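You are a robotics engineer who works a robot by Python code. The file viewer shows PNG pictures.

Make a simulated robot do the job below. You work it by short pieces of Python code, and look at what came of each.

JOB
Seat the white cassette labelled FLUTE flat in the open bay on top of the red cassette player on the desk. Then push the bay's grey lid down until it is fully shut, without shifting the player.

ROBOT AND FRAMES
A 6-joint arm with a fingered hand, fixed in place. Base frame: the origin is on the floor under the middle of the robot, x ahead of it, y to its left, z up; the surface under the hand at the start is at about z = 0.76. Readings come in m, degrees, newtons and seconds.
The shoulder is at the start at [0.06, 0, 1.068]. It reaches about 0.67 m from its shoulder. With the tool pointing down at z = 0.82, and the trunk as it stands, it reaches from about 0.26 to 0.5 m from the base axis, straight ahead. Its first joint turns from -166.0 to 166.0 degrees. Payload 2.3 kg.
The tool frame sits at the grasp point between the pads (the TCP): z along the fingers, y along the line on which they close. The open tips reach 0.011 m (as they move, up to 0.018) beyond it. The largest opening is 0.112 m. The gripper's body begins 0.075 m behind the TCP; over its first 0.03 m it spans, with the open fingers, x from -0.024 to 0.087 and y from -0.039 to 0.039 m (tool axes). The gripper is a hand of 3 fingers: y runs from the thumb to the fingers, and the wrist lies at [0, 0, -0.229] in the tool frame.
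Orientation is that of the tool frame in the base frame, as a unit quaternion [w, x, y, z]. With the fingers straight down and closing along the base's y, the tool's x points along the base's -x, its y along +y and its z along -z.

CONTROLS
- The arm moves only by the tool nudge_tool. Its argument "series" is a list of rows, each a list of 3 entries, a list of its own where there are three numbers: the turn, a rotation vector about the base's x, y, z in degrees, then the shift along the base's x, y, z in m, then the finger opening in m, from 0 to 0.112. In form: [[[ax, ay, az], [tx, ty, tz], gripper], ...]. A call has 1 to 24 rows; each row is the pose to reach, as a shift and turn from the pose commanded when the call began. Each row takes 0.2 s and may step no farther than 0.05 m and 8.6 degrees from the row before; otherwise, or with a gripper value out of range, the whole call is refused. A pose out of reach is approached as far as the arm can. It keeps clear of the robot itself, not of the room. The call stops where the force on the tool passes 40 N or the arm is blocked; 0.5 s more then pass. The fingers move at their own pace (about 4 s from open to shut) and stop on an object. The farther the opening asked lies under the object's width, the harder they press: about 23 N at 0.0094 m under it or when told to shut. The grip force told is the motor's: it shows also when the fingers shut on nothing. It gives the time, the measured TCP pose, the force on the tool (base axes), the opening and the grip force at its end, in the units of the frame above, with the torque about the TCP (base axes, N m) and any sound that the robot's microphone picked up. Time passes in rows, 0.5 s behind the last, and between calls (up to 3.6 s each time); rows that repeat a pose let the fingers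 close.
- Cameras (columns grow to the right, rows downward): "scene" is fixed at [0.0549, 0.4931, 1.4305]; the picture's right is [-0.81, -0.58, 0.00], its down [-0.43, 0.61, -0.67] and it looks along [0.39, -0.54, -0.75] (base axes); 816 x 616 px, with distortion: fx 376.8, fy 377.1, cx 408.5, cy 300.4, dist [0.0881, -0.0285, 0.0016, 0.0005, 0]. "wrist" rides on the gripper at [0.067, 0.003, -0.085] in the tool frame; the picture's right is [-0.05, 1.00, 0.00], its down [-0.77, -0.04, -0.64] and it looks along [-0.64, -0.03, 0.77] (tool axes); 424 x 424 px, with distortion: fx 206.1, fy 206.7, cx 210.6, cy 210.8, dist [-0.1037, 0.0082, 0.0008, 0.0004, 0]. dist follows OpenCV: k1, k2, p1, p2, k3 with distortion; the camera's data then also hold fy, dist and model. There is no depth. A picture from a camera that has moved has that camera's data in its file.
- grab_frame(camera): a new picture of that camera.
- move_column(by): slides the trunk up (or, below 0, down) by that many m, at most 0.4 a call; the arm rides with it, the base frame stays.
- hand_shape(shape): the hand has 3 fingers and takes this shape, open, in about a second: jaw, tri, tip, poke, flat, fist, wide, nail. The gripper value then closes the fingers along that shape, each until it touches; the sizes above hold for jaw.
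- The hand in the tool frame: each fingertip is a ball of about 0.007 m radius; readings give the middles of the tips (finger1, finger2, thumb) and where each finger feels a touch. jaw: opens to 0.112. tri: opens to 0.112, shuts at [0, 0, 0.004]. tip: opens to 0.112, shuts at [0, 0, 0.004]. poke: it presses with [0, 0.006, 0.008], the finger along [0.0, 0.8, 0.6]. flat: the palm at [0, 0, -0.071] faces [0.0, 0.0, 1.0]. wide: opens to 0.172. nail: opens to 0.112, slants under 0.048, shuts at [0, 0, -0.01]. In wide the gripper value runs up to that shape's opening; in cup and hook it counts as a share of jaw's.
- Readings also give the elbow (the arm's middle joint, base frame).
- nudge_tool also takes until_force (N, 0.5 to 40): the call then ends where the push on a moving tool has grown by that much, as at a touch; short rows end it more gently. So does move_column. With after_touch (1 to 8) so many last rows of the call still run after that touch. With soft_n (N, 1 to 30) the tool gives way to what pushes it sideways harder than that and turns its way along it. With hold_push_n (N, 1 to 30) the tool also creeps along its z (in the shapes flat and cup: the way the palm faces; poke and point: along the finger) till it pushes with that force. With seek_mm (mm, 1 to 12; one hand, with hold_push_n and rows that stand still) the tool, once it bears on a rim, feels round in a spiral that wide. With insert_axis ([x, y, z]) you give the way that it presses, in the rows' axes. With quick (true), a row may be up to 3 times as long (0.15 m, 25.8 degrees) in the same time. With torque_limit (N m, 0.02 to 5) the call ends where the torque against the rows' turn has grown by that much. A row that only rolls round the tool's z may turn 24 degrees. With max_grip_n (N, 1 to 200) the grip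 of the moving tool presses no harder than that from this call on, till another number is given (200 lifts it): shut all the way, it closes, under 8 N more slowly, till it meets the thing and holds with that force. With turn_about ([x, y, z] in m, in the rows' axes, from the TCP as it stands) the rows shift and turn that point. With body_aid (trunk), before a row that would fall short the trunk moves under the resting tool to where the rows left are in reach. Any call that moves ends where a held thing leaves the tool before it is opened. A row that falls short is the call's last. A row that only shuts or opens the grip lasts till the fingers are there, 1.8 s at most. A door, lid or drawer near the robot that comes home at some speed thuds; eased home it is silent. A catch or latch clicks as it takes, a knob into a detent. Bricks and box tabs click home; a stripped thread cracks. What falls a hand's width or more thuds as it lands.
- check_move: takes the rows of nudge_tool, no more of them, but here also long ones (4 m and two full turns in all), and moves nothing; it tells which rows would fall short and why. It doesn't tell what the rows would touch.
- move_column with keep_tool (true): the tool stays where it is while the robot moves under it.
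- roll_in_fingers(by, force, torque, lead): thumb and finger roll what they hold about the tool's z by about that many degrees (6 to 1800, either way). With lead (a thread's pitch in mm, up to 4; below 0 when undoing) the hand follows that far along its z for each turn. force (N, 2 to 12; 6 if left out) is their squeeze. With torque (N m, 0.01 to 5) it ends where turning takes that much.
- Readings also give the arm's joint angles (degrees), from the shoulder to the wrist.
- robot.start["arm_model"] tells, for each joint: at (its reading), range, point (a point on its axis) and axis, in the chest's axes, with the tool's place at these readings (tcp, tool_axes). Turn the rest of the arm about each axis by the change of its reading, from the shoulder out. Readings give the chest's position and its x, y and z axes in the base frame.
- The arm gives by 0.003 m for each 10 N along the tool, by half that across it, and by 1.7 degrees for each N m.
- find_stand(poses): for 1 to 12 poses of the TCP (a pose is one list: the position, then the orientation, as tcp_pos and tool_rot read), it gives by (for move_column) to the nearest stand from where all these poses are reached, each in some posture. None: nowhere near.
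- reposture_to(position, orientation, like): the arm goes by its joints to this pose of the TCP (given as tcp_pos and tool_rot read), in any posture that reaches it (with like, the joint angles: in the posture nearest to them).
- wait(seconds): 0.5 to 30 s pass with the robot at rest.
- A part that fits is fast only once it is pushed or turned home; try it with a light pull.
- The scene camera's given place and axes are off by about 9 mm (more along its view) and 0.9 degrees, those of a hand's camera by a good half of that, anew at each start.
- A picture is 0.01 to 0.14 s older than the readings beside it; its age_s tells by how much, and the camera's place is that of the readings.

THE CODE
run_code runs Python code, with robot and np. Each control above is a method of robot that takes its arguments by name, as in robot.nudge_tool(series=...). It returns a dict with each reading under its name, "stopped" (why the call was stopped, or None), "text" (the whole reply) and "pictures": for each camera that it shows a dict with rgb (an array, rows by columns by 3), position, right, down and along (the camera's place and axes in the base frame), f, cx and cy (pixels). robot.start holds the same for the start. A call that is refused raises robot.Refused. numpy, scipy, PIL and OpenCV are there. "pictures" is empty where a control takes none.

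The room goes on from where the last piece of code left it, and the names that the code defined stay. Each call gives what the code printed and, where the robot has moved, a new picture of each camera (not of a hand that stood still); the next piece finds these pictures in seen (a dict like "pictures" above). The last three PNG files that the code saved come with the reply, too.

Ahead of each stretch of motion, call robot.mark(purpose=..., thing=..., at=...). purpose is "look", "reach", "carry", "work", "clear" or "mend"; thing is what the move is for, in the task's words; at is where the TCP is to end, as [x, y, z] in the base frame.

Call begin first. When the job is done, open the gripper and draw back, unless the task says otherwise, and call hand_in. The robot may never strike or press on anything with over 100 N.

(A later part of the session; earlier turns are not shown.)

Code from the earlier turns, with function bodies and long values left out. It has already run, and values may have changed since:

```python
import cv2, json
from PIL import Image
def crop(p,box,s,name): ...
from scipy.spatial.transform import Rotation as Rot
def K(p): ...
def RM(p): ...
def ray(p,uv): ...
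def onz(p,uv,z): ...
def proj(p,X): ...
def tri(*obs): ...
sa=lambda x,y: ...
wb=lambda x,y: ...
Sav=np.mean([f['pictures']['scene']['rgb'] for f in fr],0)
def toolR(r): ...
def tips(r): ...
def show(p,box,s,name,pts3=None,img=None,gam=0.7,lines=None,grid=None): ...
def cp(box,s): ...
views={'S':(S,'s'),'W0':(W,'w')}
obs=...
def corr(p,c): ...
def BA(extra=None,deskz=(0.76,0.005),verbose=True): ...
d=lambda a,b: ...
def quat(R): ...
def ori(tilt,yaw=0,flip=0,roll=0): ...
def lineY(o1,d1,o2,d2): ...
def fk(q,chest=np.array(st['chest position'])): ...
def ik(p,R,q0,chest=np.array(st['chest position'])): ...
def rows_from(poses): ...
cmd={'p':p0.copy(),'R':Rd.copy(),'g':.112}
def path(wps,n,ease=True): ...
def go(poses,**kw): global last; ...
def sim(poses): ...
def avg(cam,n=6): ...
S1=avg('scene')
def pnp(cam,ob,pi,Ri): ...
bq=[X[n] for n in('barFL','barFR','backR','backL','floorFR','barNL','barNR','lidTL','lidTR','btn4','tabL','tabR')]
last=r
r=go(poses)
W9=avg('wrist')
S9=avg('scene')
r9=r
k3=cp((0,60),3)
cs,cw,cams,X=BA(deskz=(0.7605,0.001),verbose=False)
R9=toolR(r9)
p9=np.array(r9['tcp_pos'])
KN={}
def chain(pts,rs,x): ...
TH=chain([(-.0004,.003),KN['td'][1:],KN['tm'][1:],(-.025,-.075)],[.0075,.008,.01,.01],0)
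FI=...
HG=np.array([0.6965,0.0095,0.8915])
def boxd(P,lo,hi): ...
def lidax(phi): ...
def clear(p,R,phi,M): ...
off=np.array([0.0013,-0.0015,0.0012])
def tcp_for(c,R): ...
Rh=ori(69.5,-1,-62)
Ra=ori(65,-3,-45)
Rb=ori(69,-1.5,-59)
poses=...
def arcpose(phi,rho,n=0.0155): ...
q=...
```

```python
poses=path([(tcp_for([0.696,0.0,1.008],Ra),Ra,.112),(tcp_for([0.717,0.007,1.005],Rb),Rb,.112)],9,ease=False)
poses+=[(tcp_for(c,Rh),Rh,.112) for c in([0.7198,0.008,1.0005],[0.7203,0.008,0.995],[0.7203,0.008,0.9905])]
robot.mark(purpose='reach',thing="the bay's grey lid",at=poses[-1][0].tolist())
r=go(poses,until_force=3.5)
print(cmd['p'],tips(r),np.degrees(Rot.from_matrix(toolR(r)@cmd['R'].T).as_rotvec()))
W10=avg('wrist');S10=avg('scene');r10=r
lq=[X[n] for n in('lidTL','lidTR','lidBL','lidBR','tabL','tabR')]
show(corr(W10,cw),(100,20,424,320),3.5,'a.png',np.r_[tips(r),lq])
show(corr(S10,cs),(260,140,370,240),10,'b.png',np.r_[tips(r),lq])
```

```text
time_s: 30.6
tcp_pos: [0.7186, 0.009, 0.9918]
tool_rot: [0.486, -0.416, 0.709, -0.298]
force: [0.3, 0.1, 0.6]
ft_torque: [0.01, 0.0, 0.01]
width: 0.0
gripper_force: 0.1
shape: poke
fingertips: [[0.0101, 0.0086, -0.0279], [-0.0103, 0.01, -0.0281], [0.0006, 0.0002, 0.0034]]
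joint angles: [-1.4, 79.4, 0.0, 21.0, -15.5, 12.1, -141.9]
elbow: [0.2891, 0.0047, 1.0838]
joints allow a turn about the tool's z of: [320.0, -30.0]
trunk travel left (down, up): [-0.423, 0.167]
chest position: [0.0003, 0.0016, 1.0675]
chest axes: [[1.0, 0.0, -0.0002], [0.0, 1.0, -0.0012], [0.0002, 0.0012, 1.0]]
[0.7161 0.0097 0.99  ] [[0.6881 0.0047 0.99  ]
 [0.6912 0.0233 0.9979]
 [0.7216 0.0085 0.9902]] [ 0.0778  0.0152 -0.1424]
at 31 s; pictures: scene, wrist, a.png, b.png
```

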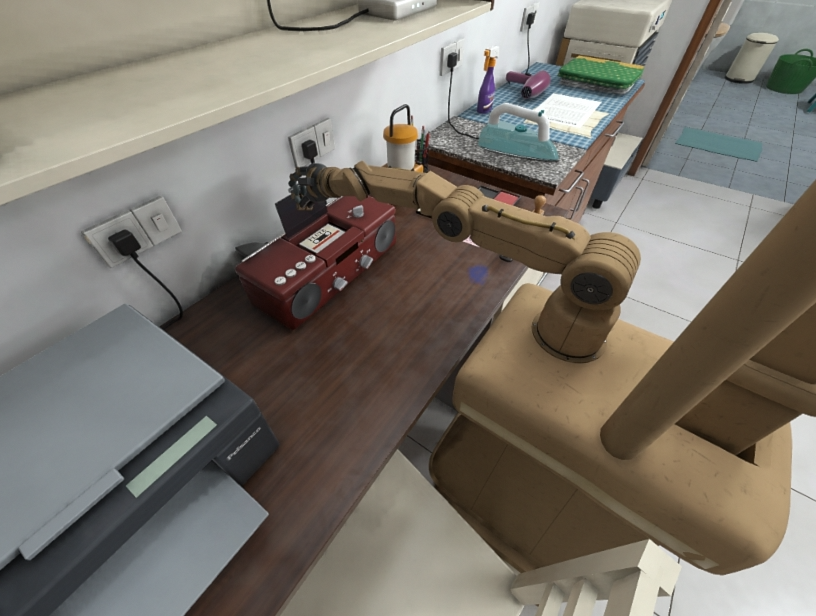

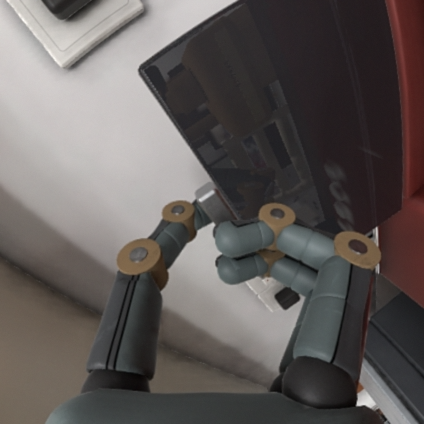

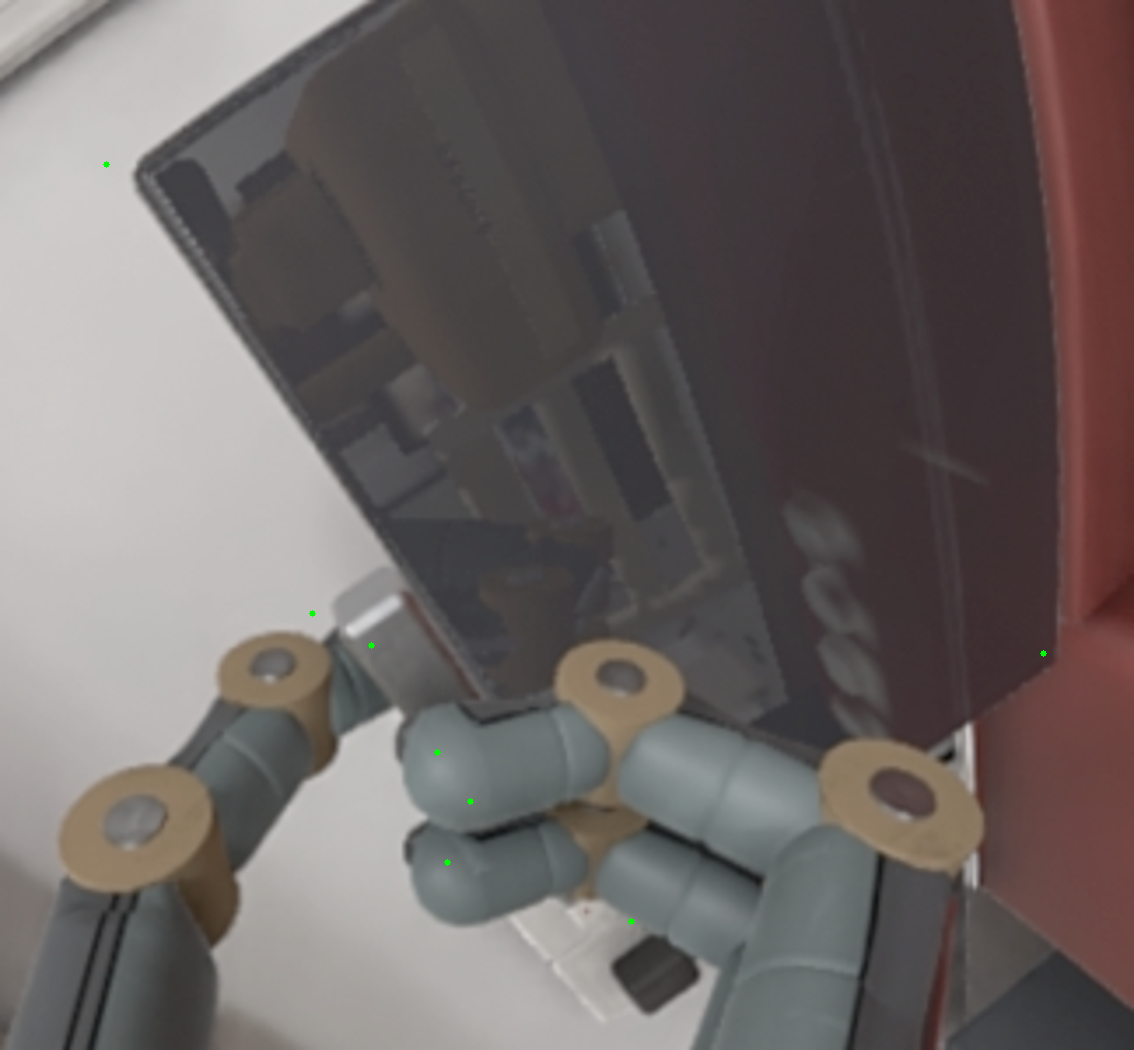

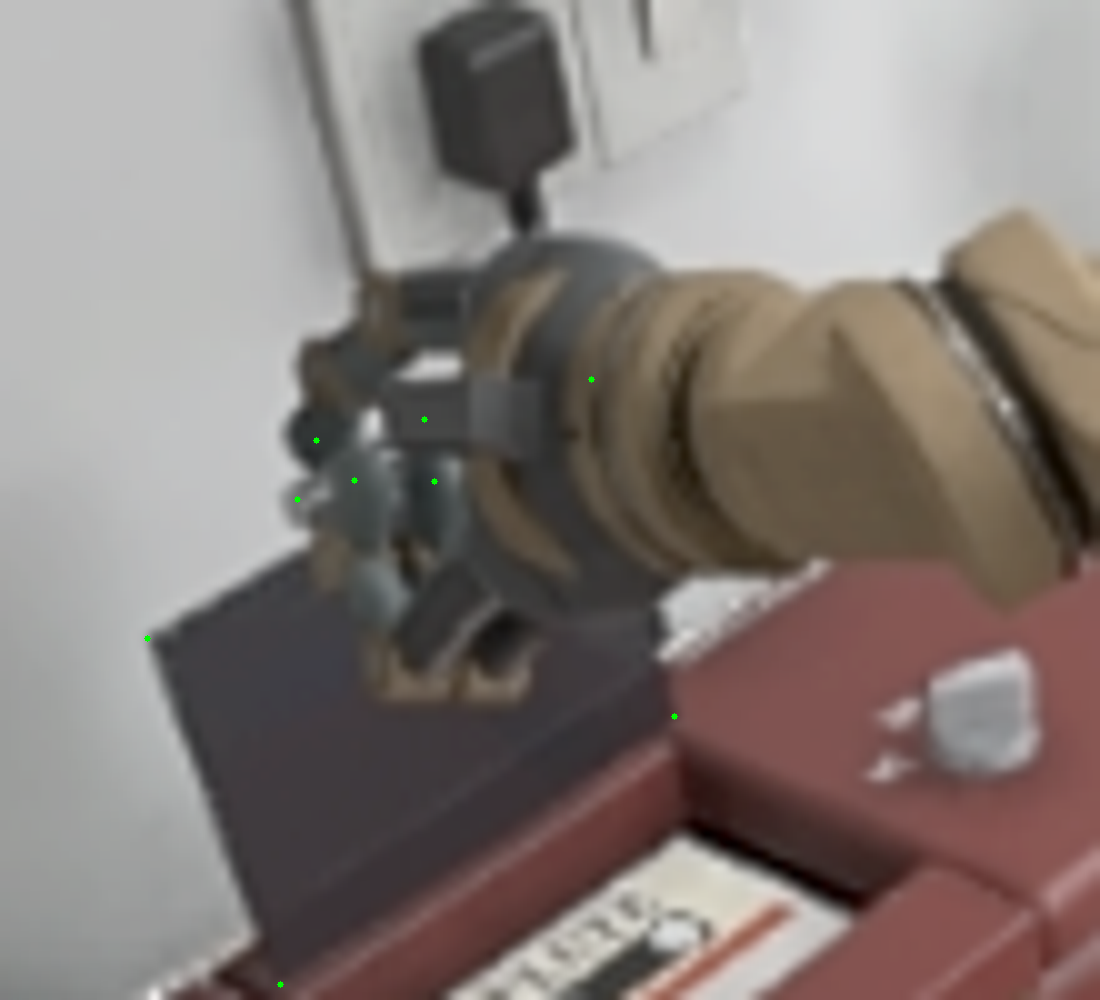

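```python
rho=lambda phi:np.interp(phi,[0,75,94],[.093,.095,.1])
poses=[arcpose(phi,rho(phi)) for phi in np.linspace(92.5,25,22)]
print(robot.check_move(series=rows_from(poses))['text'])
robot.mark(purpose='work',thing="the bay's grey lid",at=arcpose(0,.093)[0].tolist())
r=go(poses,until_force=5)
print(cmd['p'],tips(r),np.degrees(Rot.from_matrix(toolR(r)@cmd['R'].T).as_rotvec()))
W11=avg('wrist');S11=avg('scene');r11=r
def lidlines(phi):
    A=lidax(phi)
    return [HG+np.array([[0,-.067,0],[.091,-.067,0],[.091,.067,0],[0,.067,0],[0,-.067,0]])@A,HG+np.array([[.091,-.02,.008],[.1015,-.02,.008],[.1015,.02,.008],[.091,.02,.008],[.091,-.02,.008]])@A]
show(corr(W11,cw),(60,20,424,340),3,'a.png',np.r_[tips(r),bq[:4]],lines=lidlines(25))
show(corr(S11,cs),(270,170,390,280),9,'b.png',np.r_[tips(r),bq[:4]],lines=lidlines(25))
```

```text
every row is in reach
fingertips at the last pose, as now bent (base frame): [[0.586, 0.004, 0.957], [0.592, 0.022, 0.963], [0.618, 0.008, 0.945]]
time_s: 35.7
tcp_pos: [0.6168, 0.0079, 0.9481]
tool_rot: [0.346, -0.462, 0.788, -0.212]
force: [0.1, -0.2, 0.7]
ft_torque: [0.0, 0.01, 0.01]
width: 0.0
gripper_force: 0.1
shape: poke
fingertips: [[0.0101, 0.0086, -0.0279], [-0.0103, 0.01, -0.0281], [-0.0002, 0.0003, 0.0045]]
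joint angles: [-1.4, 49.7, 0.0, 73.8, -13.7, 10.2, -141.9]
elbow: [0.2518, 0.0056, 1.1927]
joints allow a turn about the tool's z of: [320.0, -30.0]
trunk travel left (down, up): [-0.423, 0.167]
chest position: [0.0001, 0.0016, 1.067]
chest axes: [[1.0, 0.0, 0.0], [0.0, 1.0, -0.0012], [0.0, 0.0012, 1.0]]
[0.6144 0.0097 0.9457] [[0.5877 0.0036 0.9576]
 [0.5936 0.0222 0.964 ]
 [0.62   0.0082 0.945 ]] [ 0.0884 -0.0606 -0.1946]
at 36 s; pictures: scene, wrist, a.png, b.png
```

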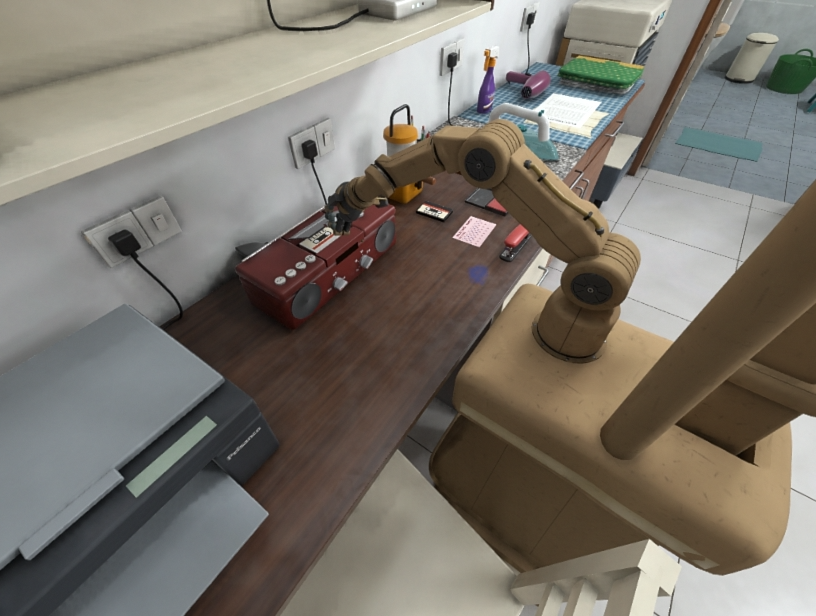

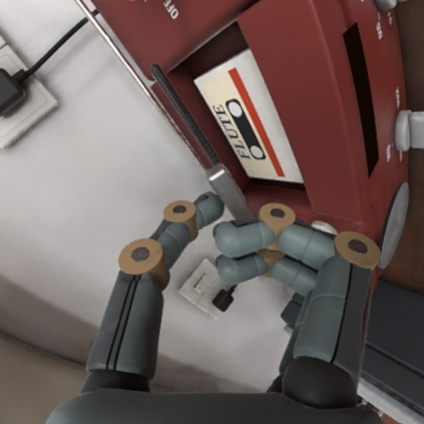

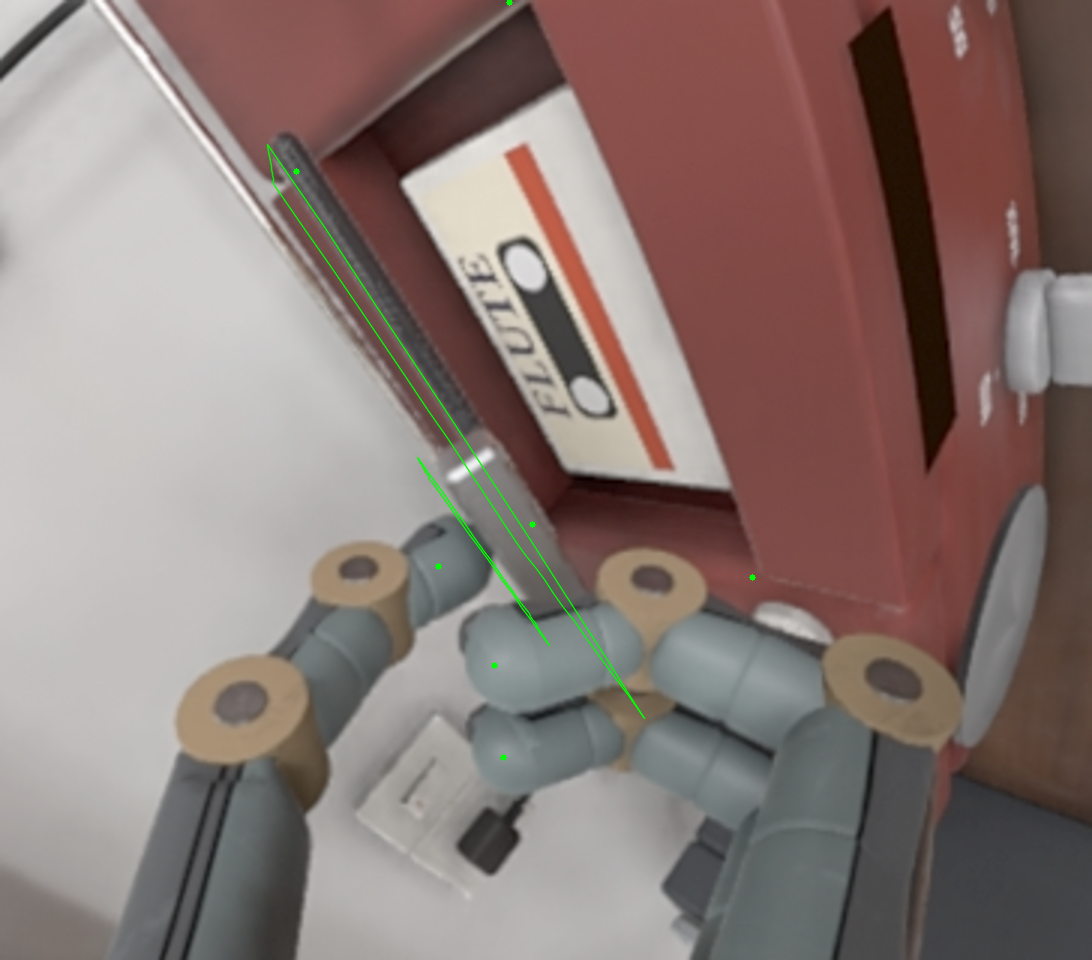

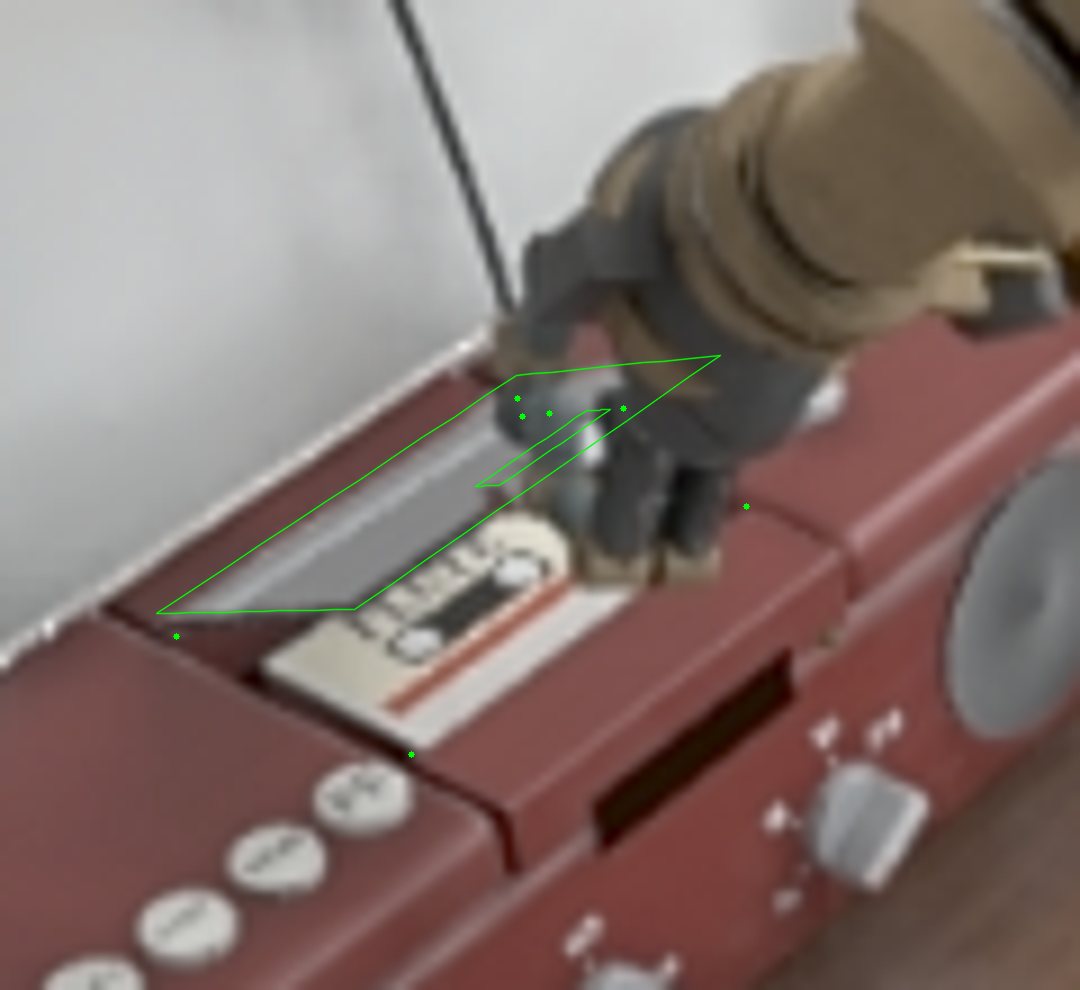

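```python
phis=[22.5,20,17.5,15,12.5,10,8,6,4.5,3,2,1,0,-1,-2,-3,-4,-5,-6,-7]
poses=[arcpose(phi,.093) for phi in phis]
r=go(poses,until_force=6)
print(cmd['p'],tips(r))
W12=avg('wrist');S12=avg('scene');r12=r
show(corr(W12,cw),(60,20,424,340),3,'a.png',np.r_[tips(r),bq[:4]])
show(corr(S12,cs),(270,180,390,290),9,'b.png',np.r_[tips(r),bq[:4]])
```

```text
time_s: 40.3
tcp_pos: [0.6003, 0.0086, 0.9049]
tool_rot: [0.292, -0.478, 0.809, -0.179]
force: [0.4, 0.1, 3.8]
ft_torque: [0.0, -0.05, 0.0]
width: 0.0
gripper_force: 0.0
shape: poke
fingertips: [[0.0101, 0.0086, -0.0279], [-0.0103, 0.01, -0.0281], [-0.0002, 0.0003, 0.0045]]
touch: [-, -, [0.0011, 0.003, 0.0091]]
joint angles: [-1.5, 54.4, 0.0, 70.5, -10.6, 17.5, -148.5]
elbow: [0.2659, 0.0051, 1.1766]
joints allow a turn about the tool's z of: [320.0, -20.0]
trunk travel left (down, up): [-0.422, 0.168]
chest position: [0.0002, 0.0012, 1.0671]
chest axes: [[1.0, -0.0001, 0.0005], [0.0001, 1.0, -0.0011], [-0.0005, 0.0011, 1.0]]
heard: thud
stopped in row 20: the force on the tool changed by as much as was asked; the commanded pose now lies on the row's line, as far along as the tool got
[0.6003 0.0086 0.9049] [[0.5728 0.0041 0.9183]
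 [0.5794 0.0227 0.9238]
 [0.6031 0.0089 0.9013]]
at 40 s; pictures: scene, wrist, a.png, b.png
```

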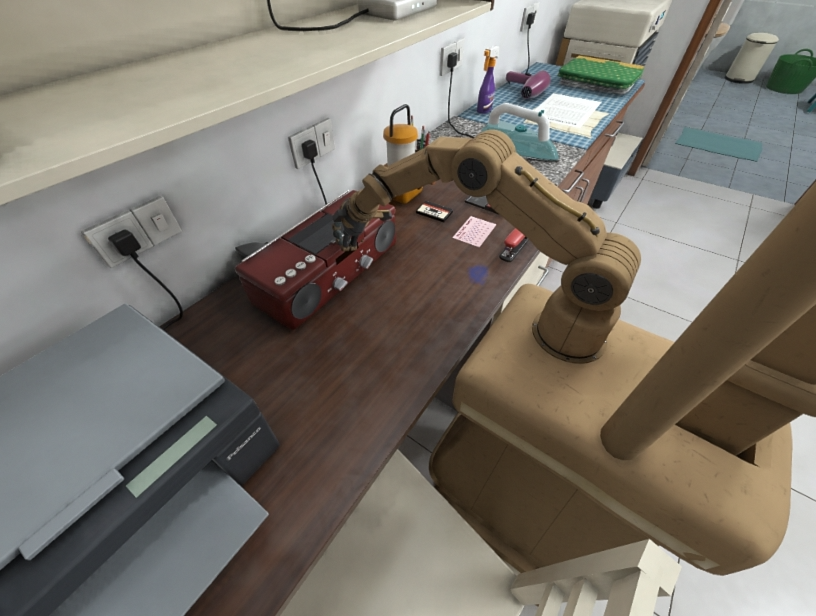

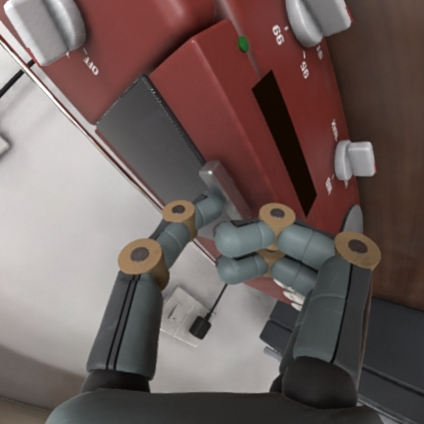

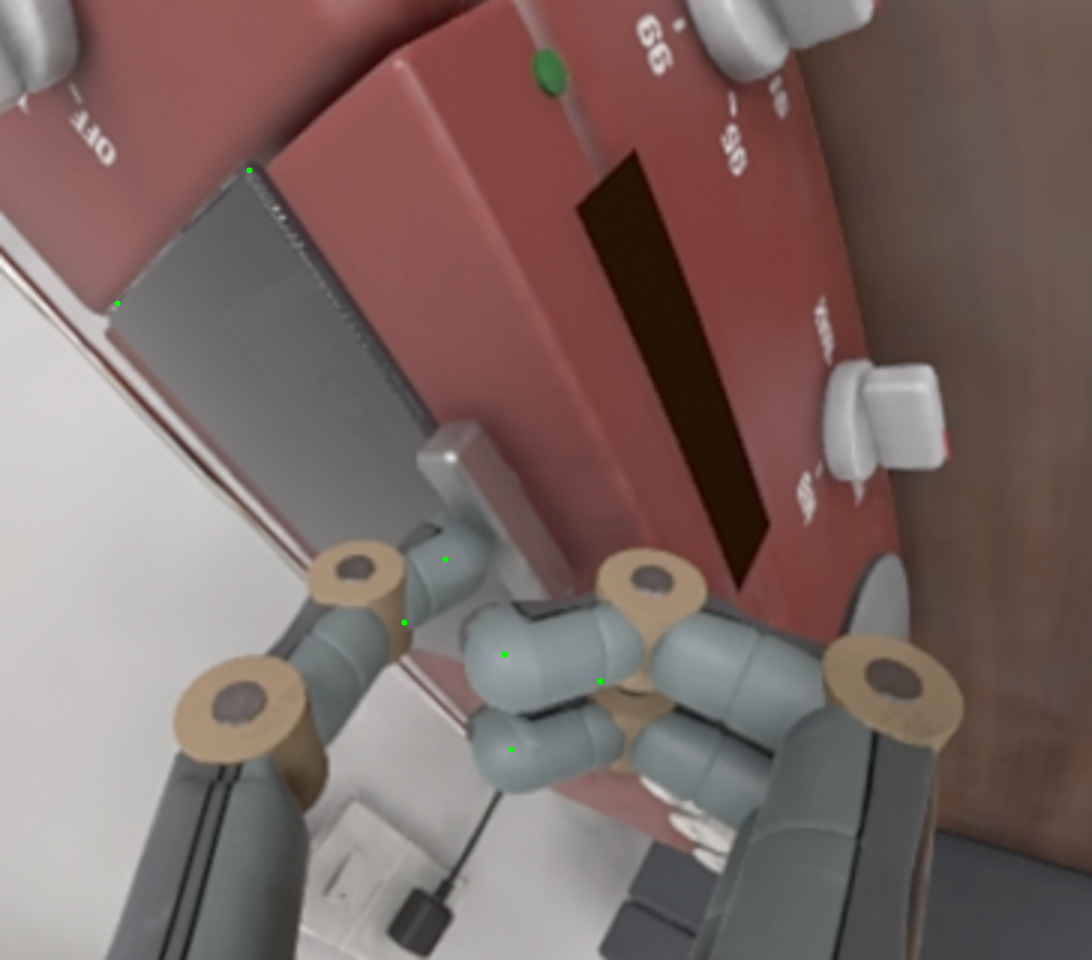

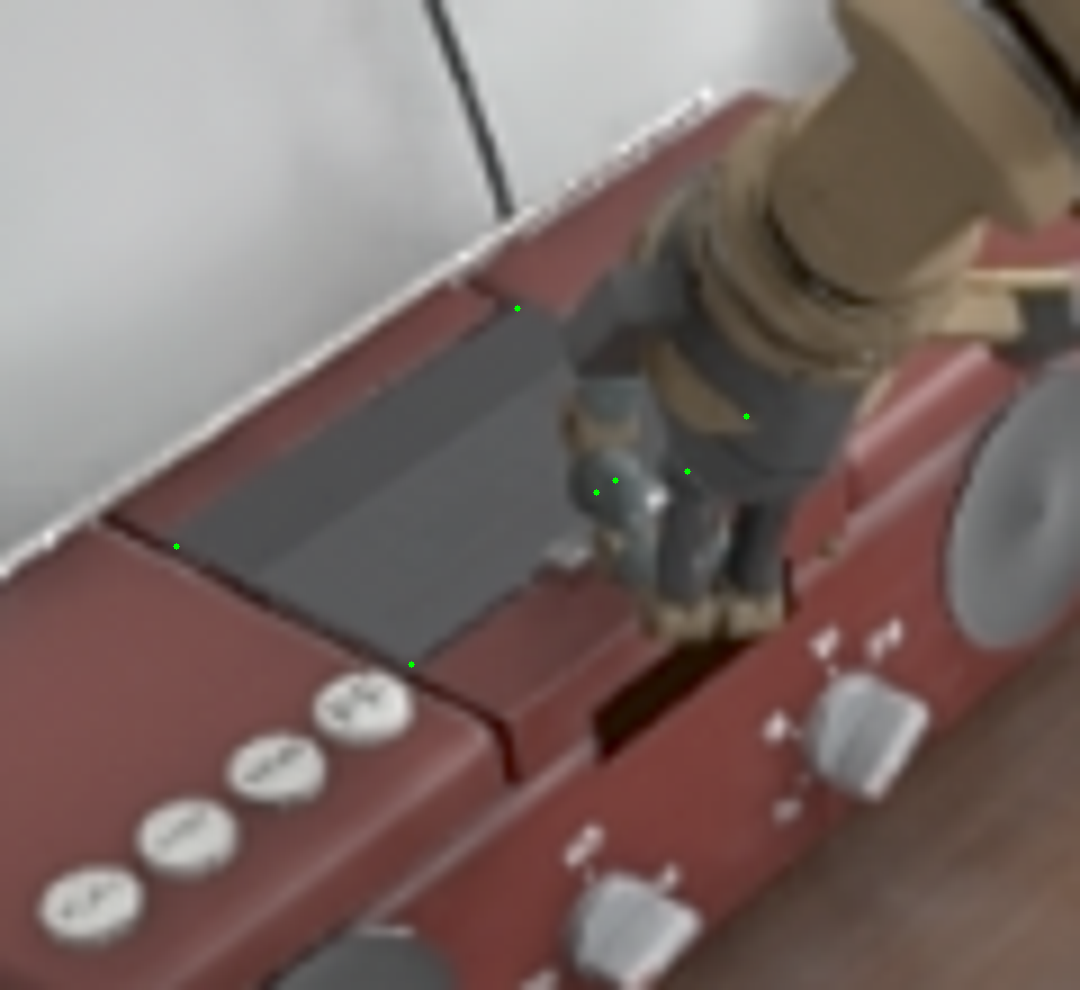

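```python
show(W12,(80,40,200,150),9,'a.png',gam=0.6)
show(W12,(170,130,280,240),9,'b.png',gam=0.6)
show(S12,(280,205,350,265),15,'c.png',gam=0.55)
```

```text
at 40 s; pictures: a.png, b.png, c.png
```

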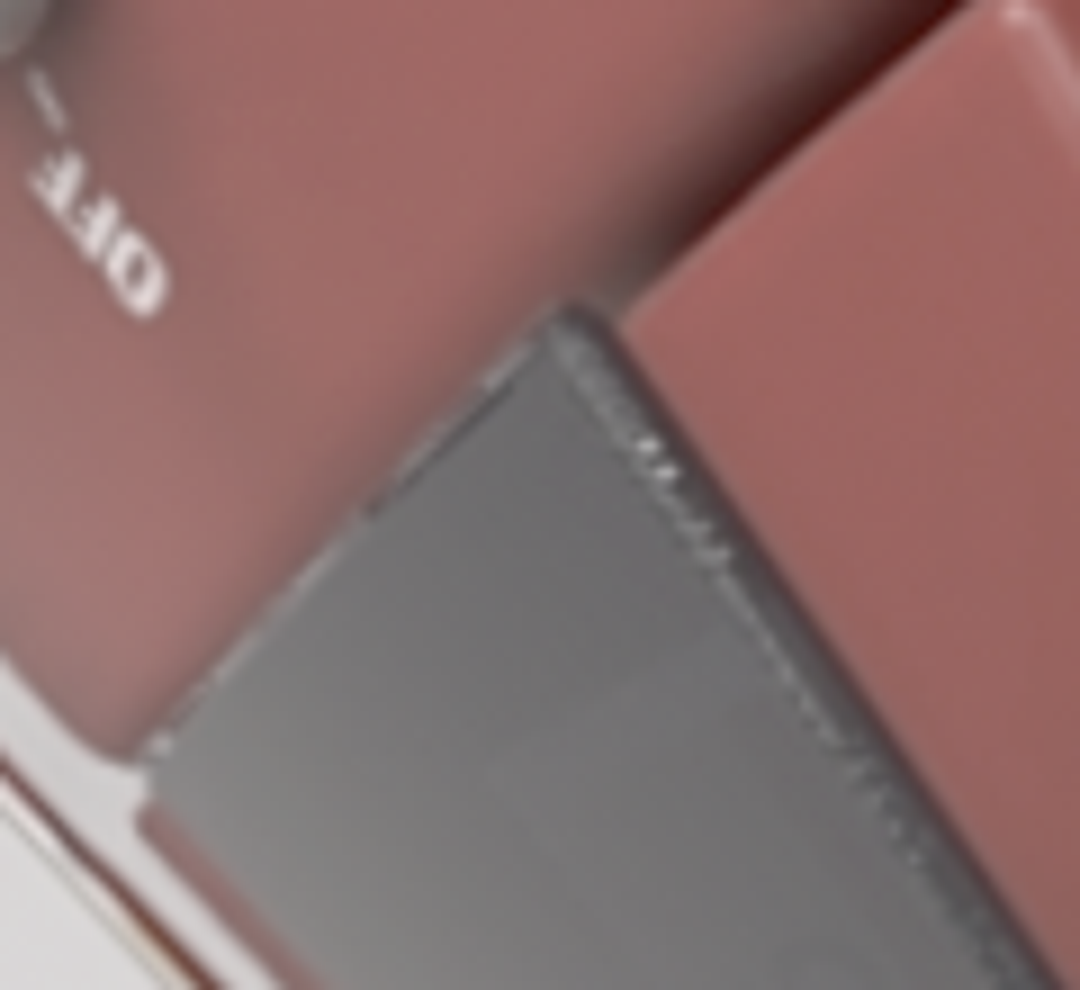

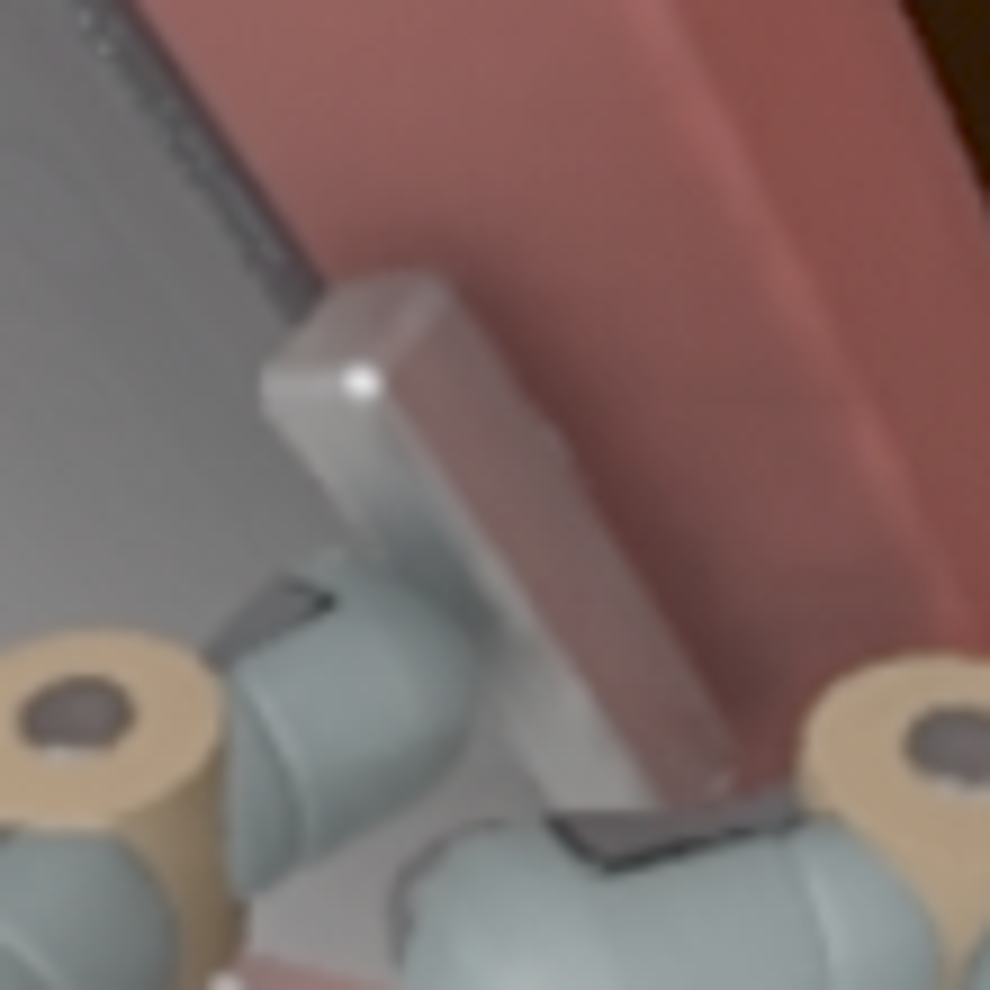

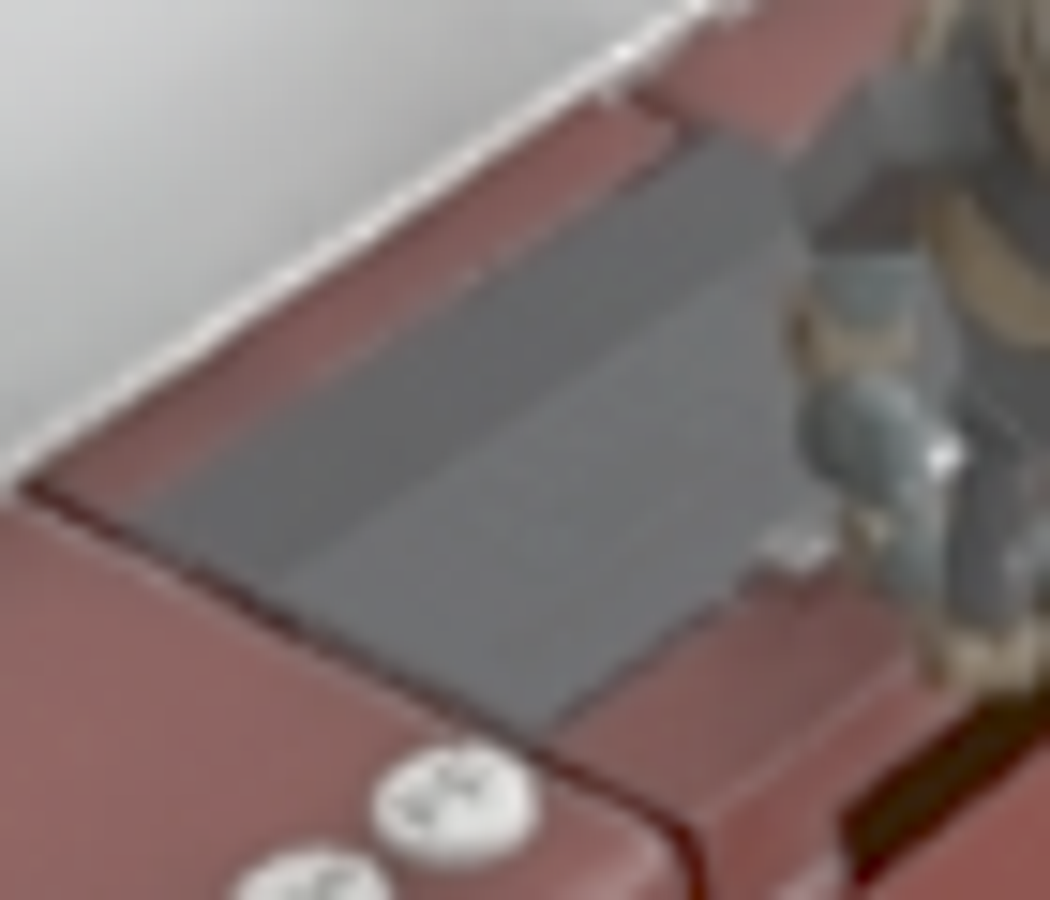

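```python
p=cmd['p'].copy();R=cmd['R']
robot.mark(purpose='clear',thing="the bay's grey lid",at=[0.50,0.009,1.02])
poses=path([(p+[-0.003,0,0.02],R,.112),(p+[-0.04,0,0.075],R,.112),([0.50,0.009,1.02],Rot.from_euler('y',8,degrees=True).as_matrix()@R,.112)],10)
print(robot.check_move(series=rows_from(poses))['text'])
r=go(poses)
W13=avg('wrist');S13=avg('scene');r13=r
show(corr(W13,cw),(150,40,424,300),4,'a.png')
show(S13,(220,160,420,340),5.5,'b.png')
dif=np.abs(S13['rgb'].astype(float)-S1['rgb'].astype(float)).max(2)
Image.fromarray(np.clip(dif*5,0,255).astype(np.uint8)).save('c.png')
def shift(a,b,box):
    f=lambda im:cv2.cvtColor(np.asarray(im).astype(np.uint8),cv2.COLOR_RGB2GRAY)[box[1]:box[3],box[0]:box[2]].astype(np.float32)
    return cv2.findTransformECC(f(a),f(b),np.eye(2,3,dtype=np.float32),cv2.MOTION_TRANSLATION)[1][:,2]
print('player shift px',shift(Sav,S13['rgb'],(240,255,325,325)),shift(S1['rgb'],S13['rgb'],(345,192,385,222)),'lid shift since pressed',shift(S12['rgb'],S13['rgb'],(285,228,326,256)))
```

```text
every row is in reach
fingertips at the last pose, as now bent (base frame): [[0.474, 0.005, 1.035], [0.482, 0.023, 1.04], [0.502, 0.009, 1.015]]
time_s: 42.6
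tcp_pos: [0.4982, 0.0097, 1.0187]
tool_rot: [0.235, -0.488, 0.828, -0.146]
force: [-0.3, 1.4, 0.5]
ft_torque: [0.01, 0.02, 0.0]
width: 0.0
gripper_force: 0.0
shape: poke
fingertips: [[0.0101, 0.0086, -0.0279], [-0.0094, 0.0093, -0.027], [0.0003, 0.0004, 0.0031]]
joint angles: [-1.9, 21.7, 0.0, 91.9, -13.3, 39.8, -157.4]
elbow: [0.1697, 0.0038, 1.2703]
joints allow a turn about the tool's z of: [330.0, -10.0]
trunk travel left (down, up): [-0.422, 0.168]
chest position: [0.0002, 0.0013, 1.0672]
chest axes: [[1.0, 0.0, 0.0004], [0.0, 1.0, -0.0012], [-0.0004, 0.0012, 1.0]]
player shift px [-0.0144 -0.0033] [-0.8014  0.3301] lid shift since pressed [0.0853 0.0661]
at 43 s; pictures: scene, wrist, a.png, b.png, c.png
```

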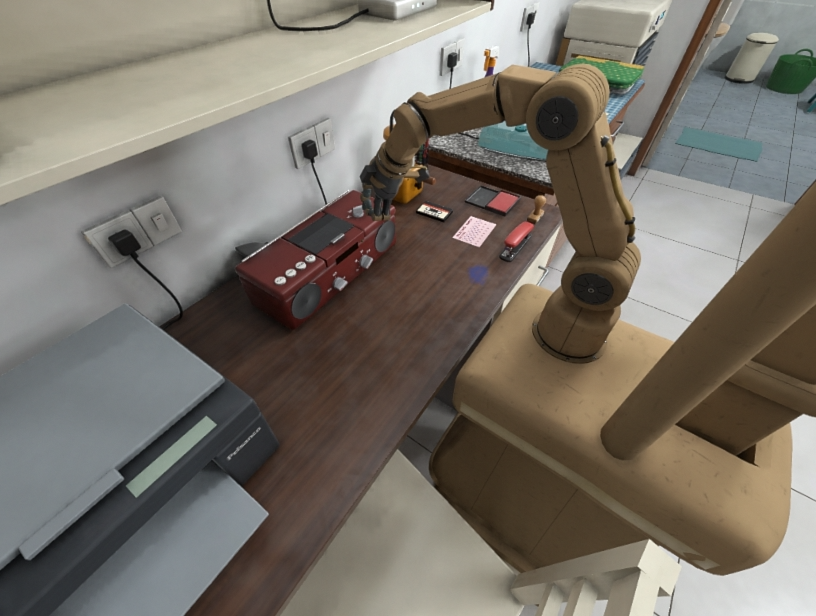

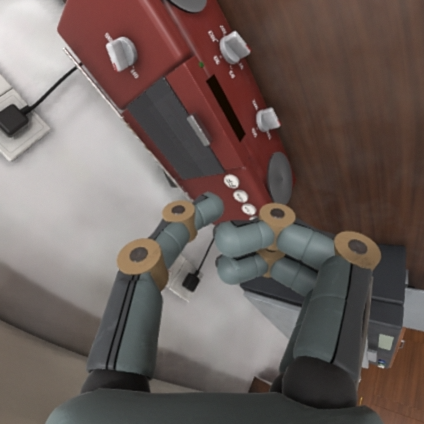

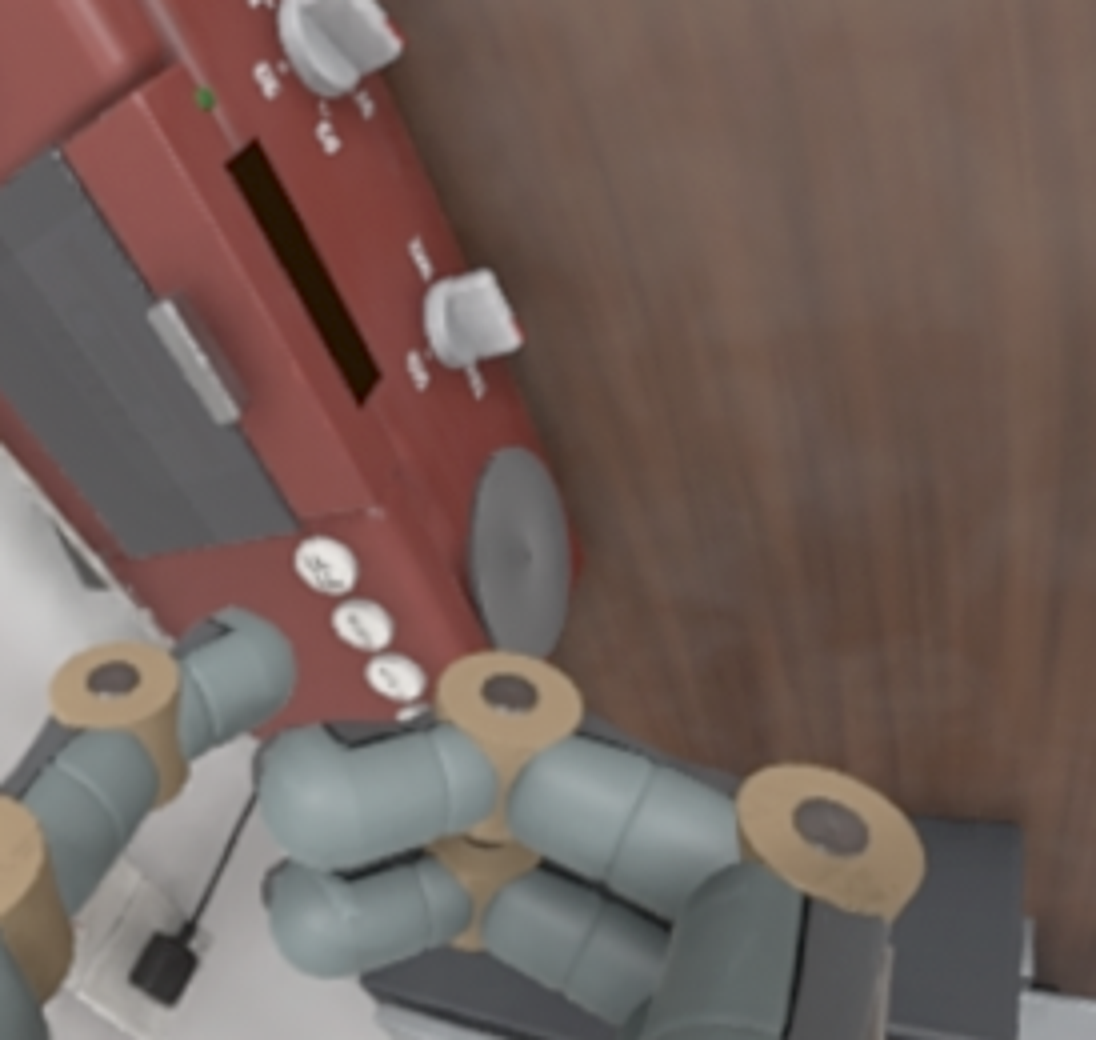

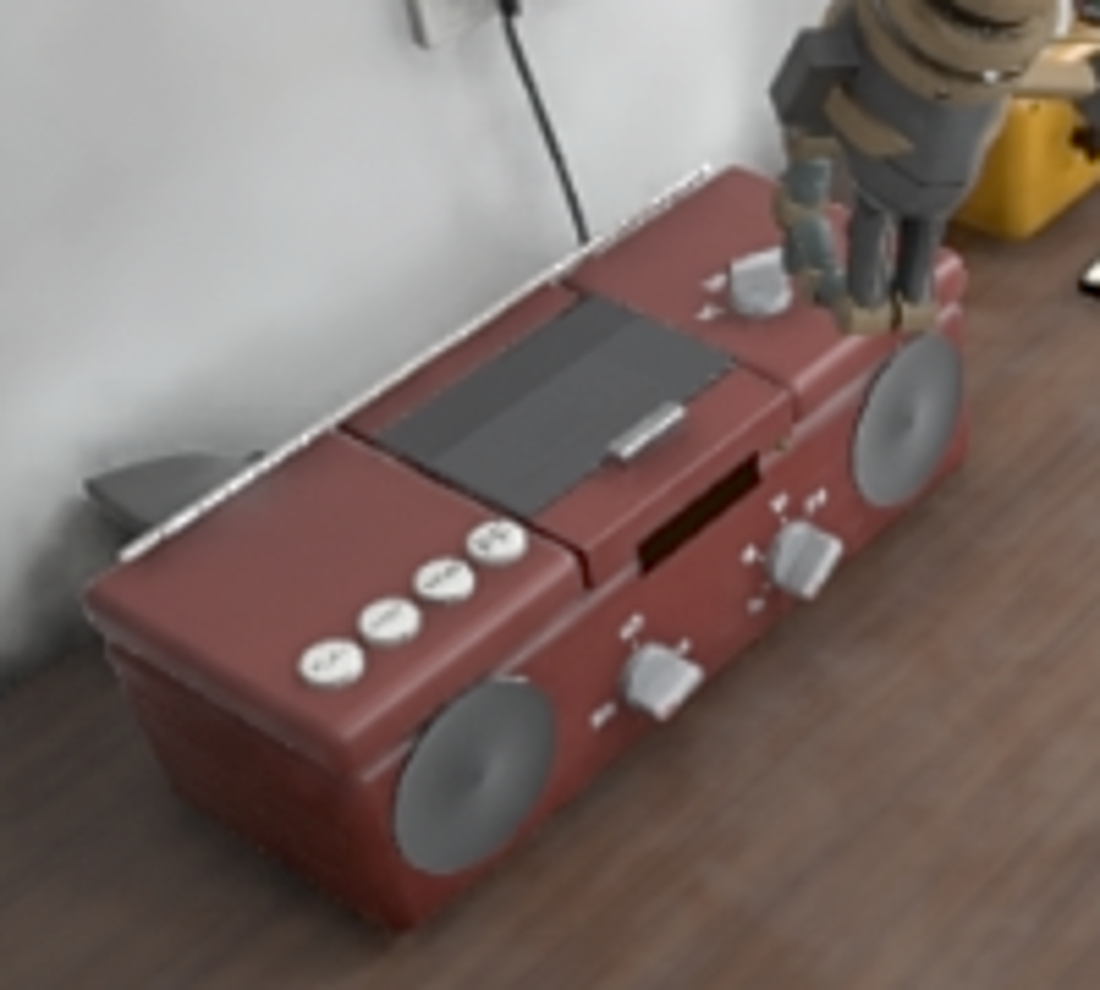

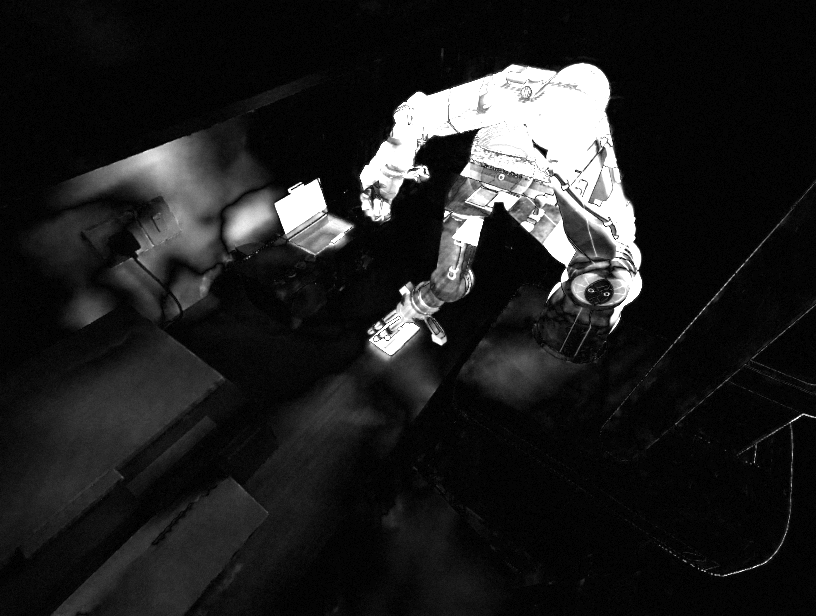

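```python
r=robot.hand_shape(shape='jaw');print(r['text'])
S14=avg('scene')
print('player',shift(Sav,S14['rgb'],(240,255,325,325)),shift(S1['rgb'],S14['rgb'],(328,248,380,295)),'lid',shift(S13['rgb'],S14['rgb'],(285,215,345,256)))
show(S14,(220,160,420,340),5,'b.png')
```

```text
time_s: 43.5
tcp_pos: [0.4985, 0.0095, 1.0185]
tool_rot: [0.235, -0.488, 0.828, -0.146]
force: [-0.6, 0.6, -0.5]
ft_torque: [0.01, -0.02, 0.02]
width: 0.1107
gripper_force: 0.0
shape: jaw
fingertips: [[0.0098, 0.0608, 0.0053], [-0.0102, 0.0623, 0.0054], [-0.0001, -0.0617, 0.0039]]
joint angles: [-1.8, 21.8, 0.0, 91.8, -13.3, 39.9, -157.5]
elbow: [0.173, 0.0023, 1.2679]
trunk travel left (down, up): [-0.422, 0.168]
chest position: [0.0003, 0.0013, 1.0672]
chest axes: [[1.0, 0.0, 0.0003], [0.0, 1.0, -0.0012], [-0.0003, 0.0012, 1.0]]
player [ 0.0032 -0.0024] [-0.0047 -0.0266] lid [ 0.0012 -0.006 ]
at 44 s; pictures: scene, wrist, b.png
```

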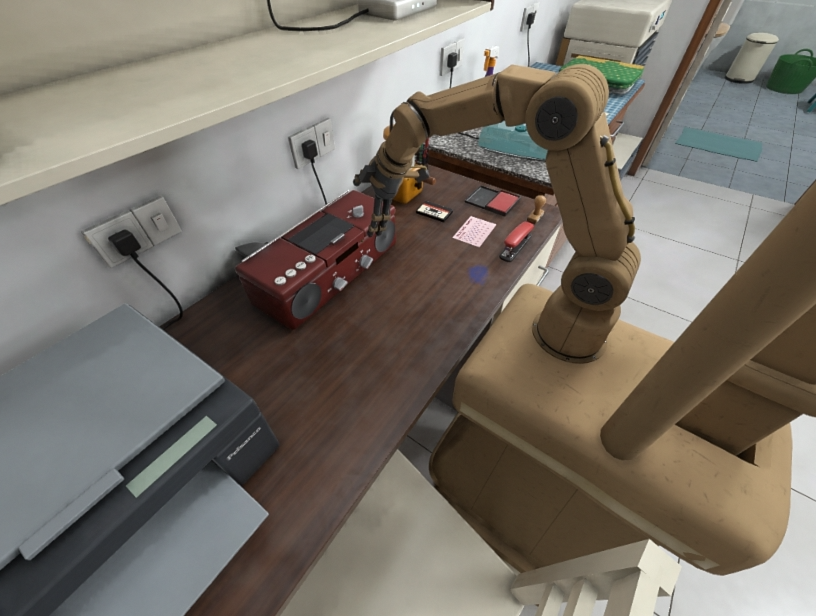

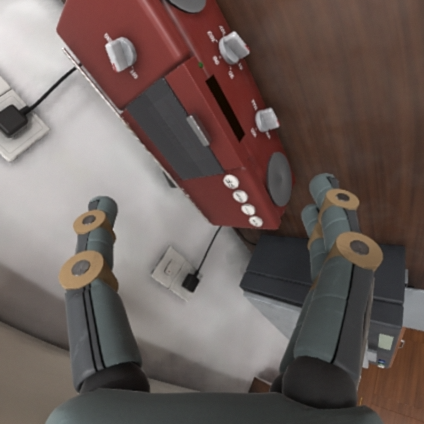

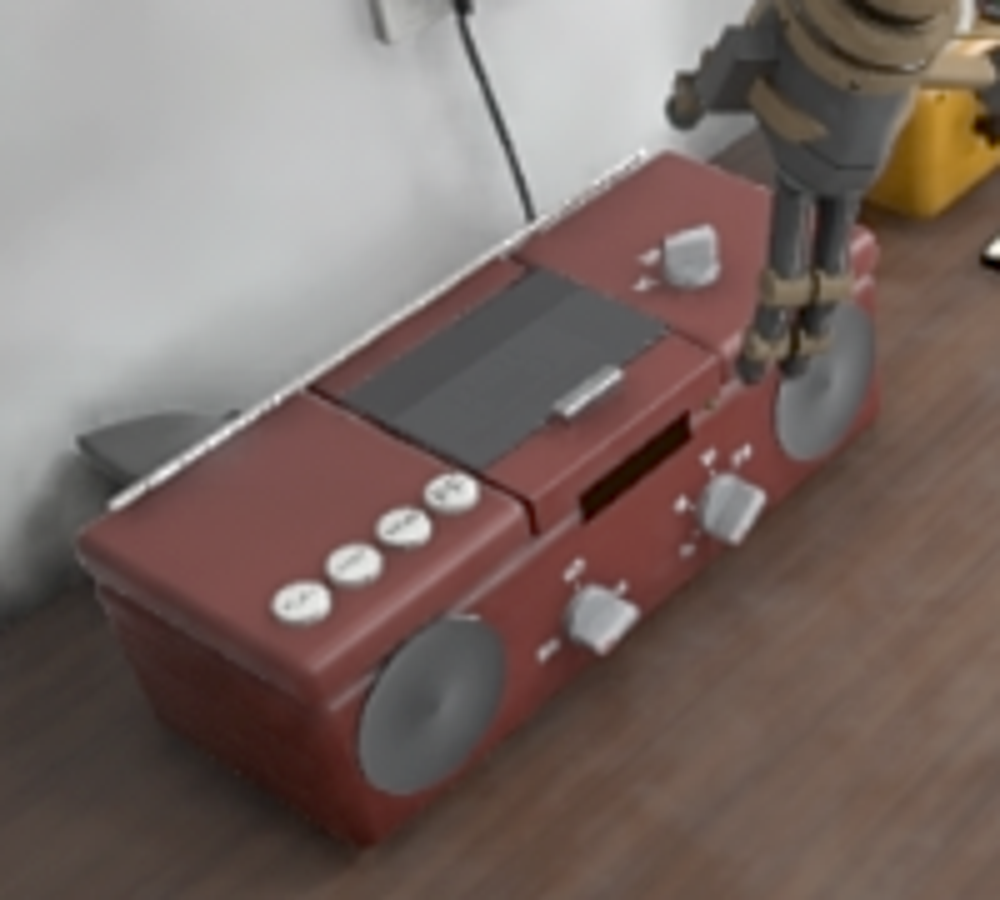

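Request:
hand_in()

```text
Handed in.
```

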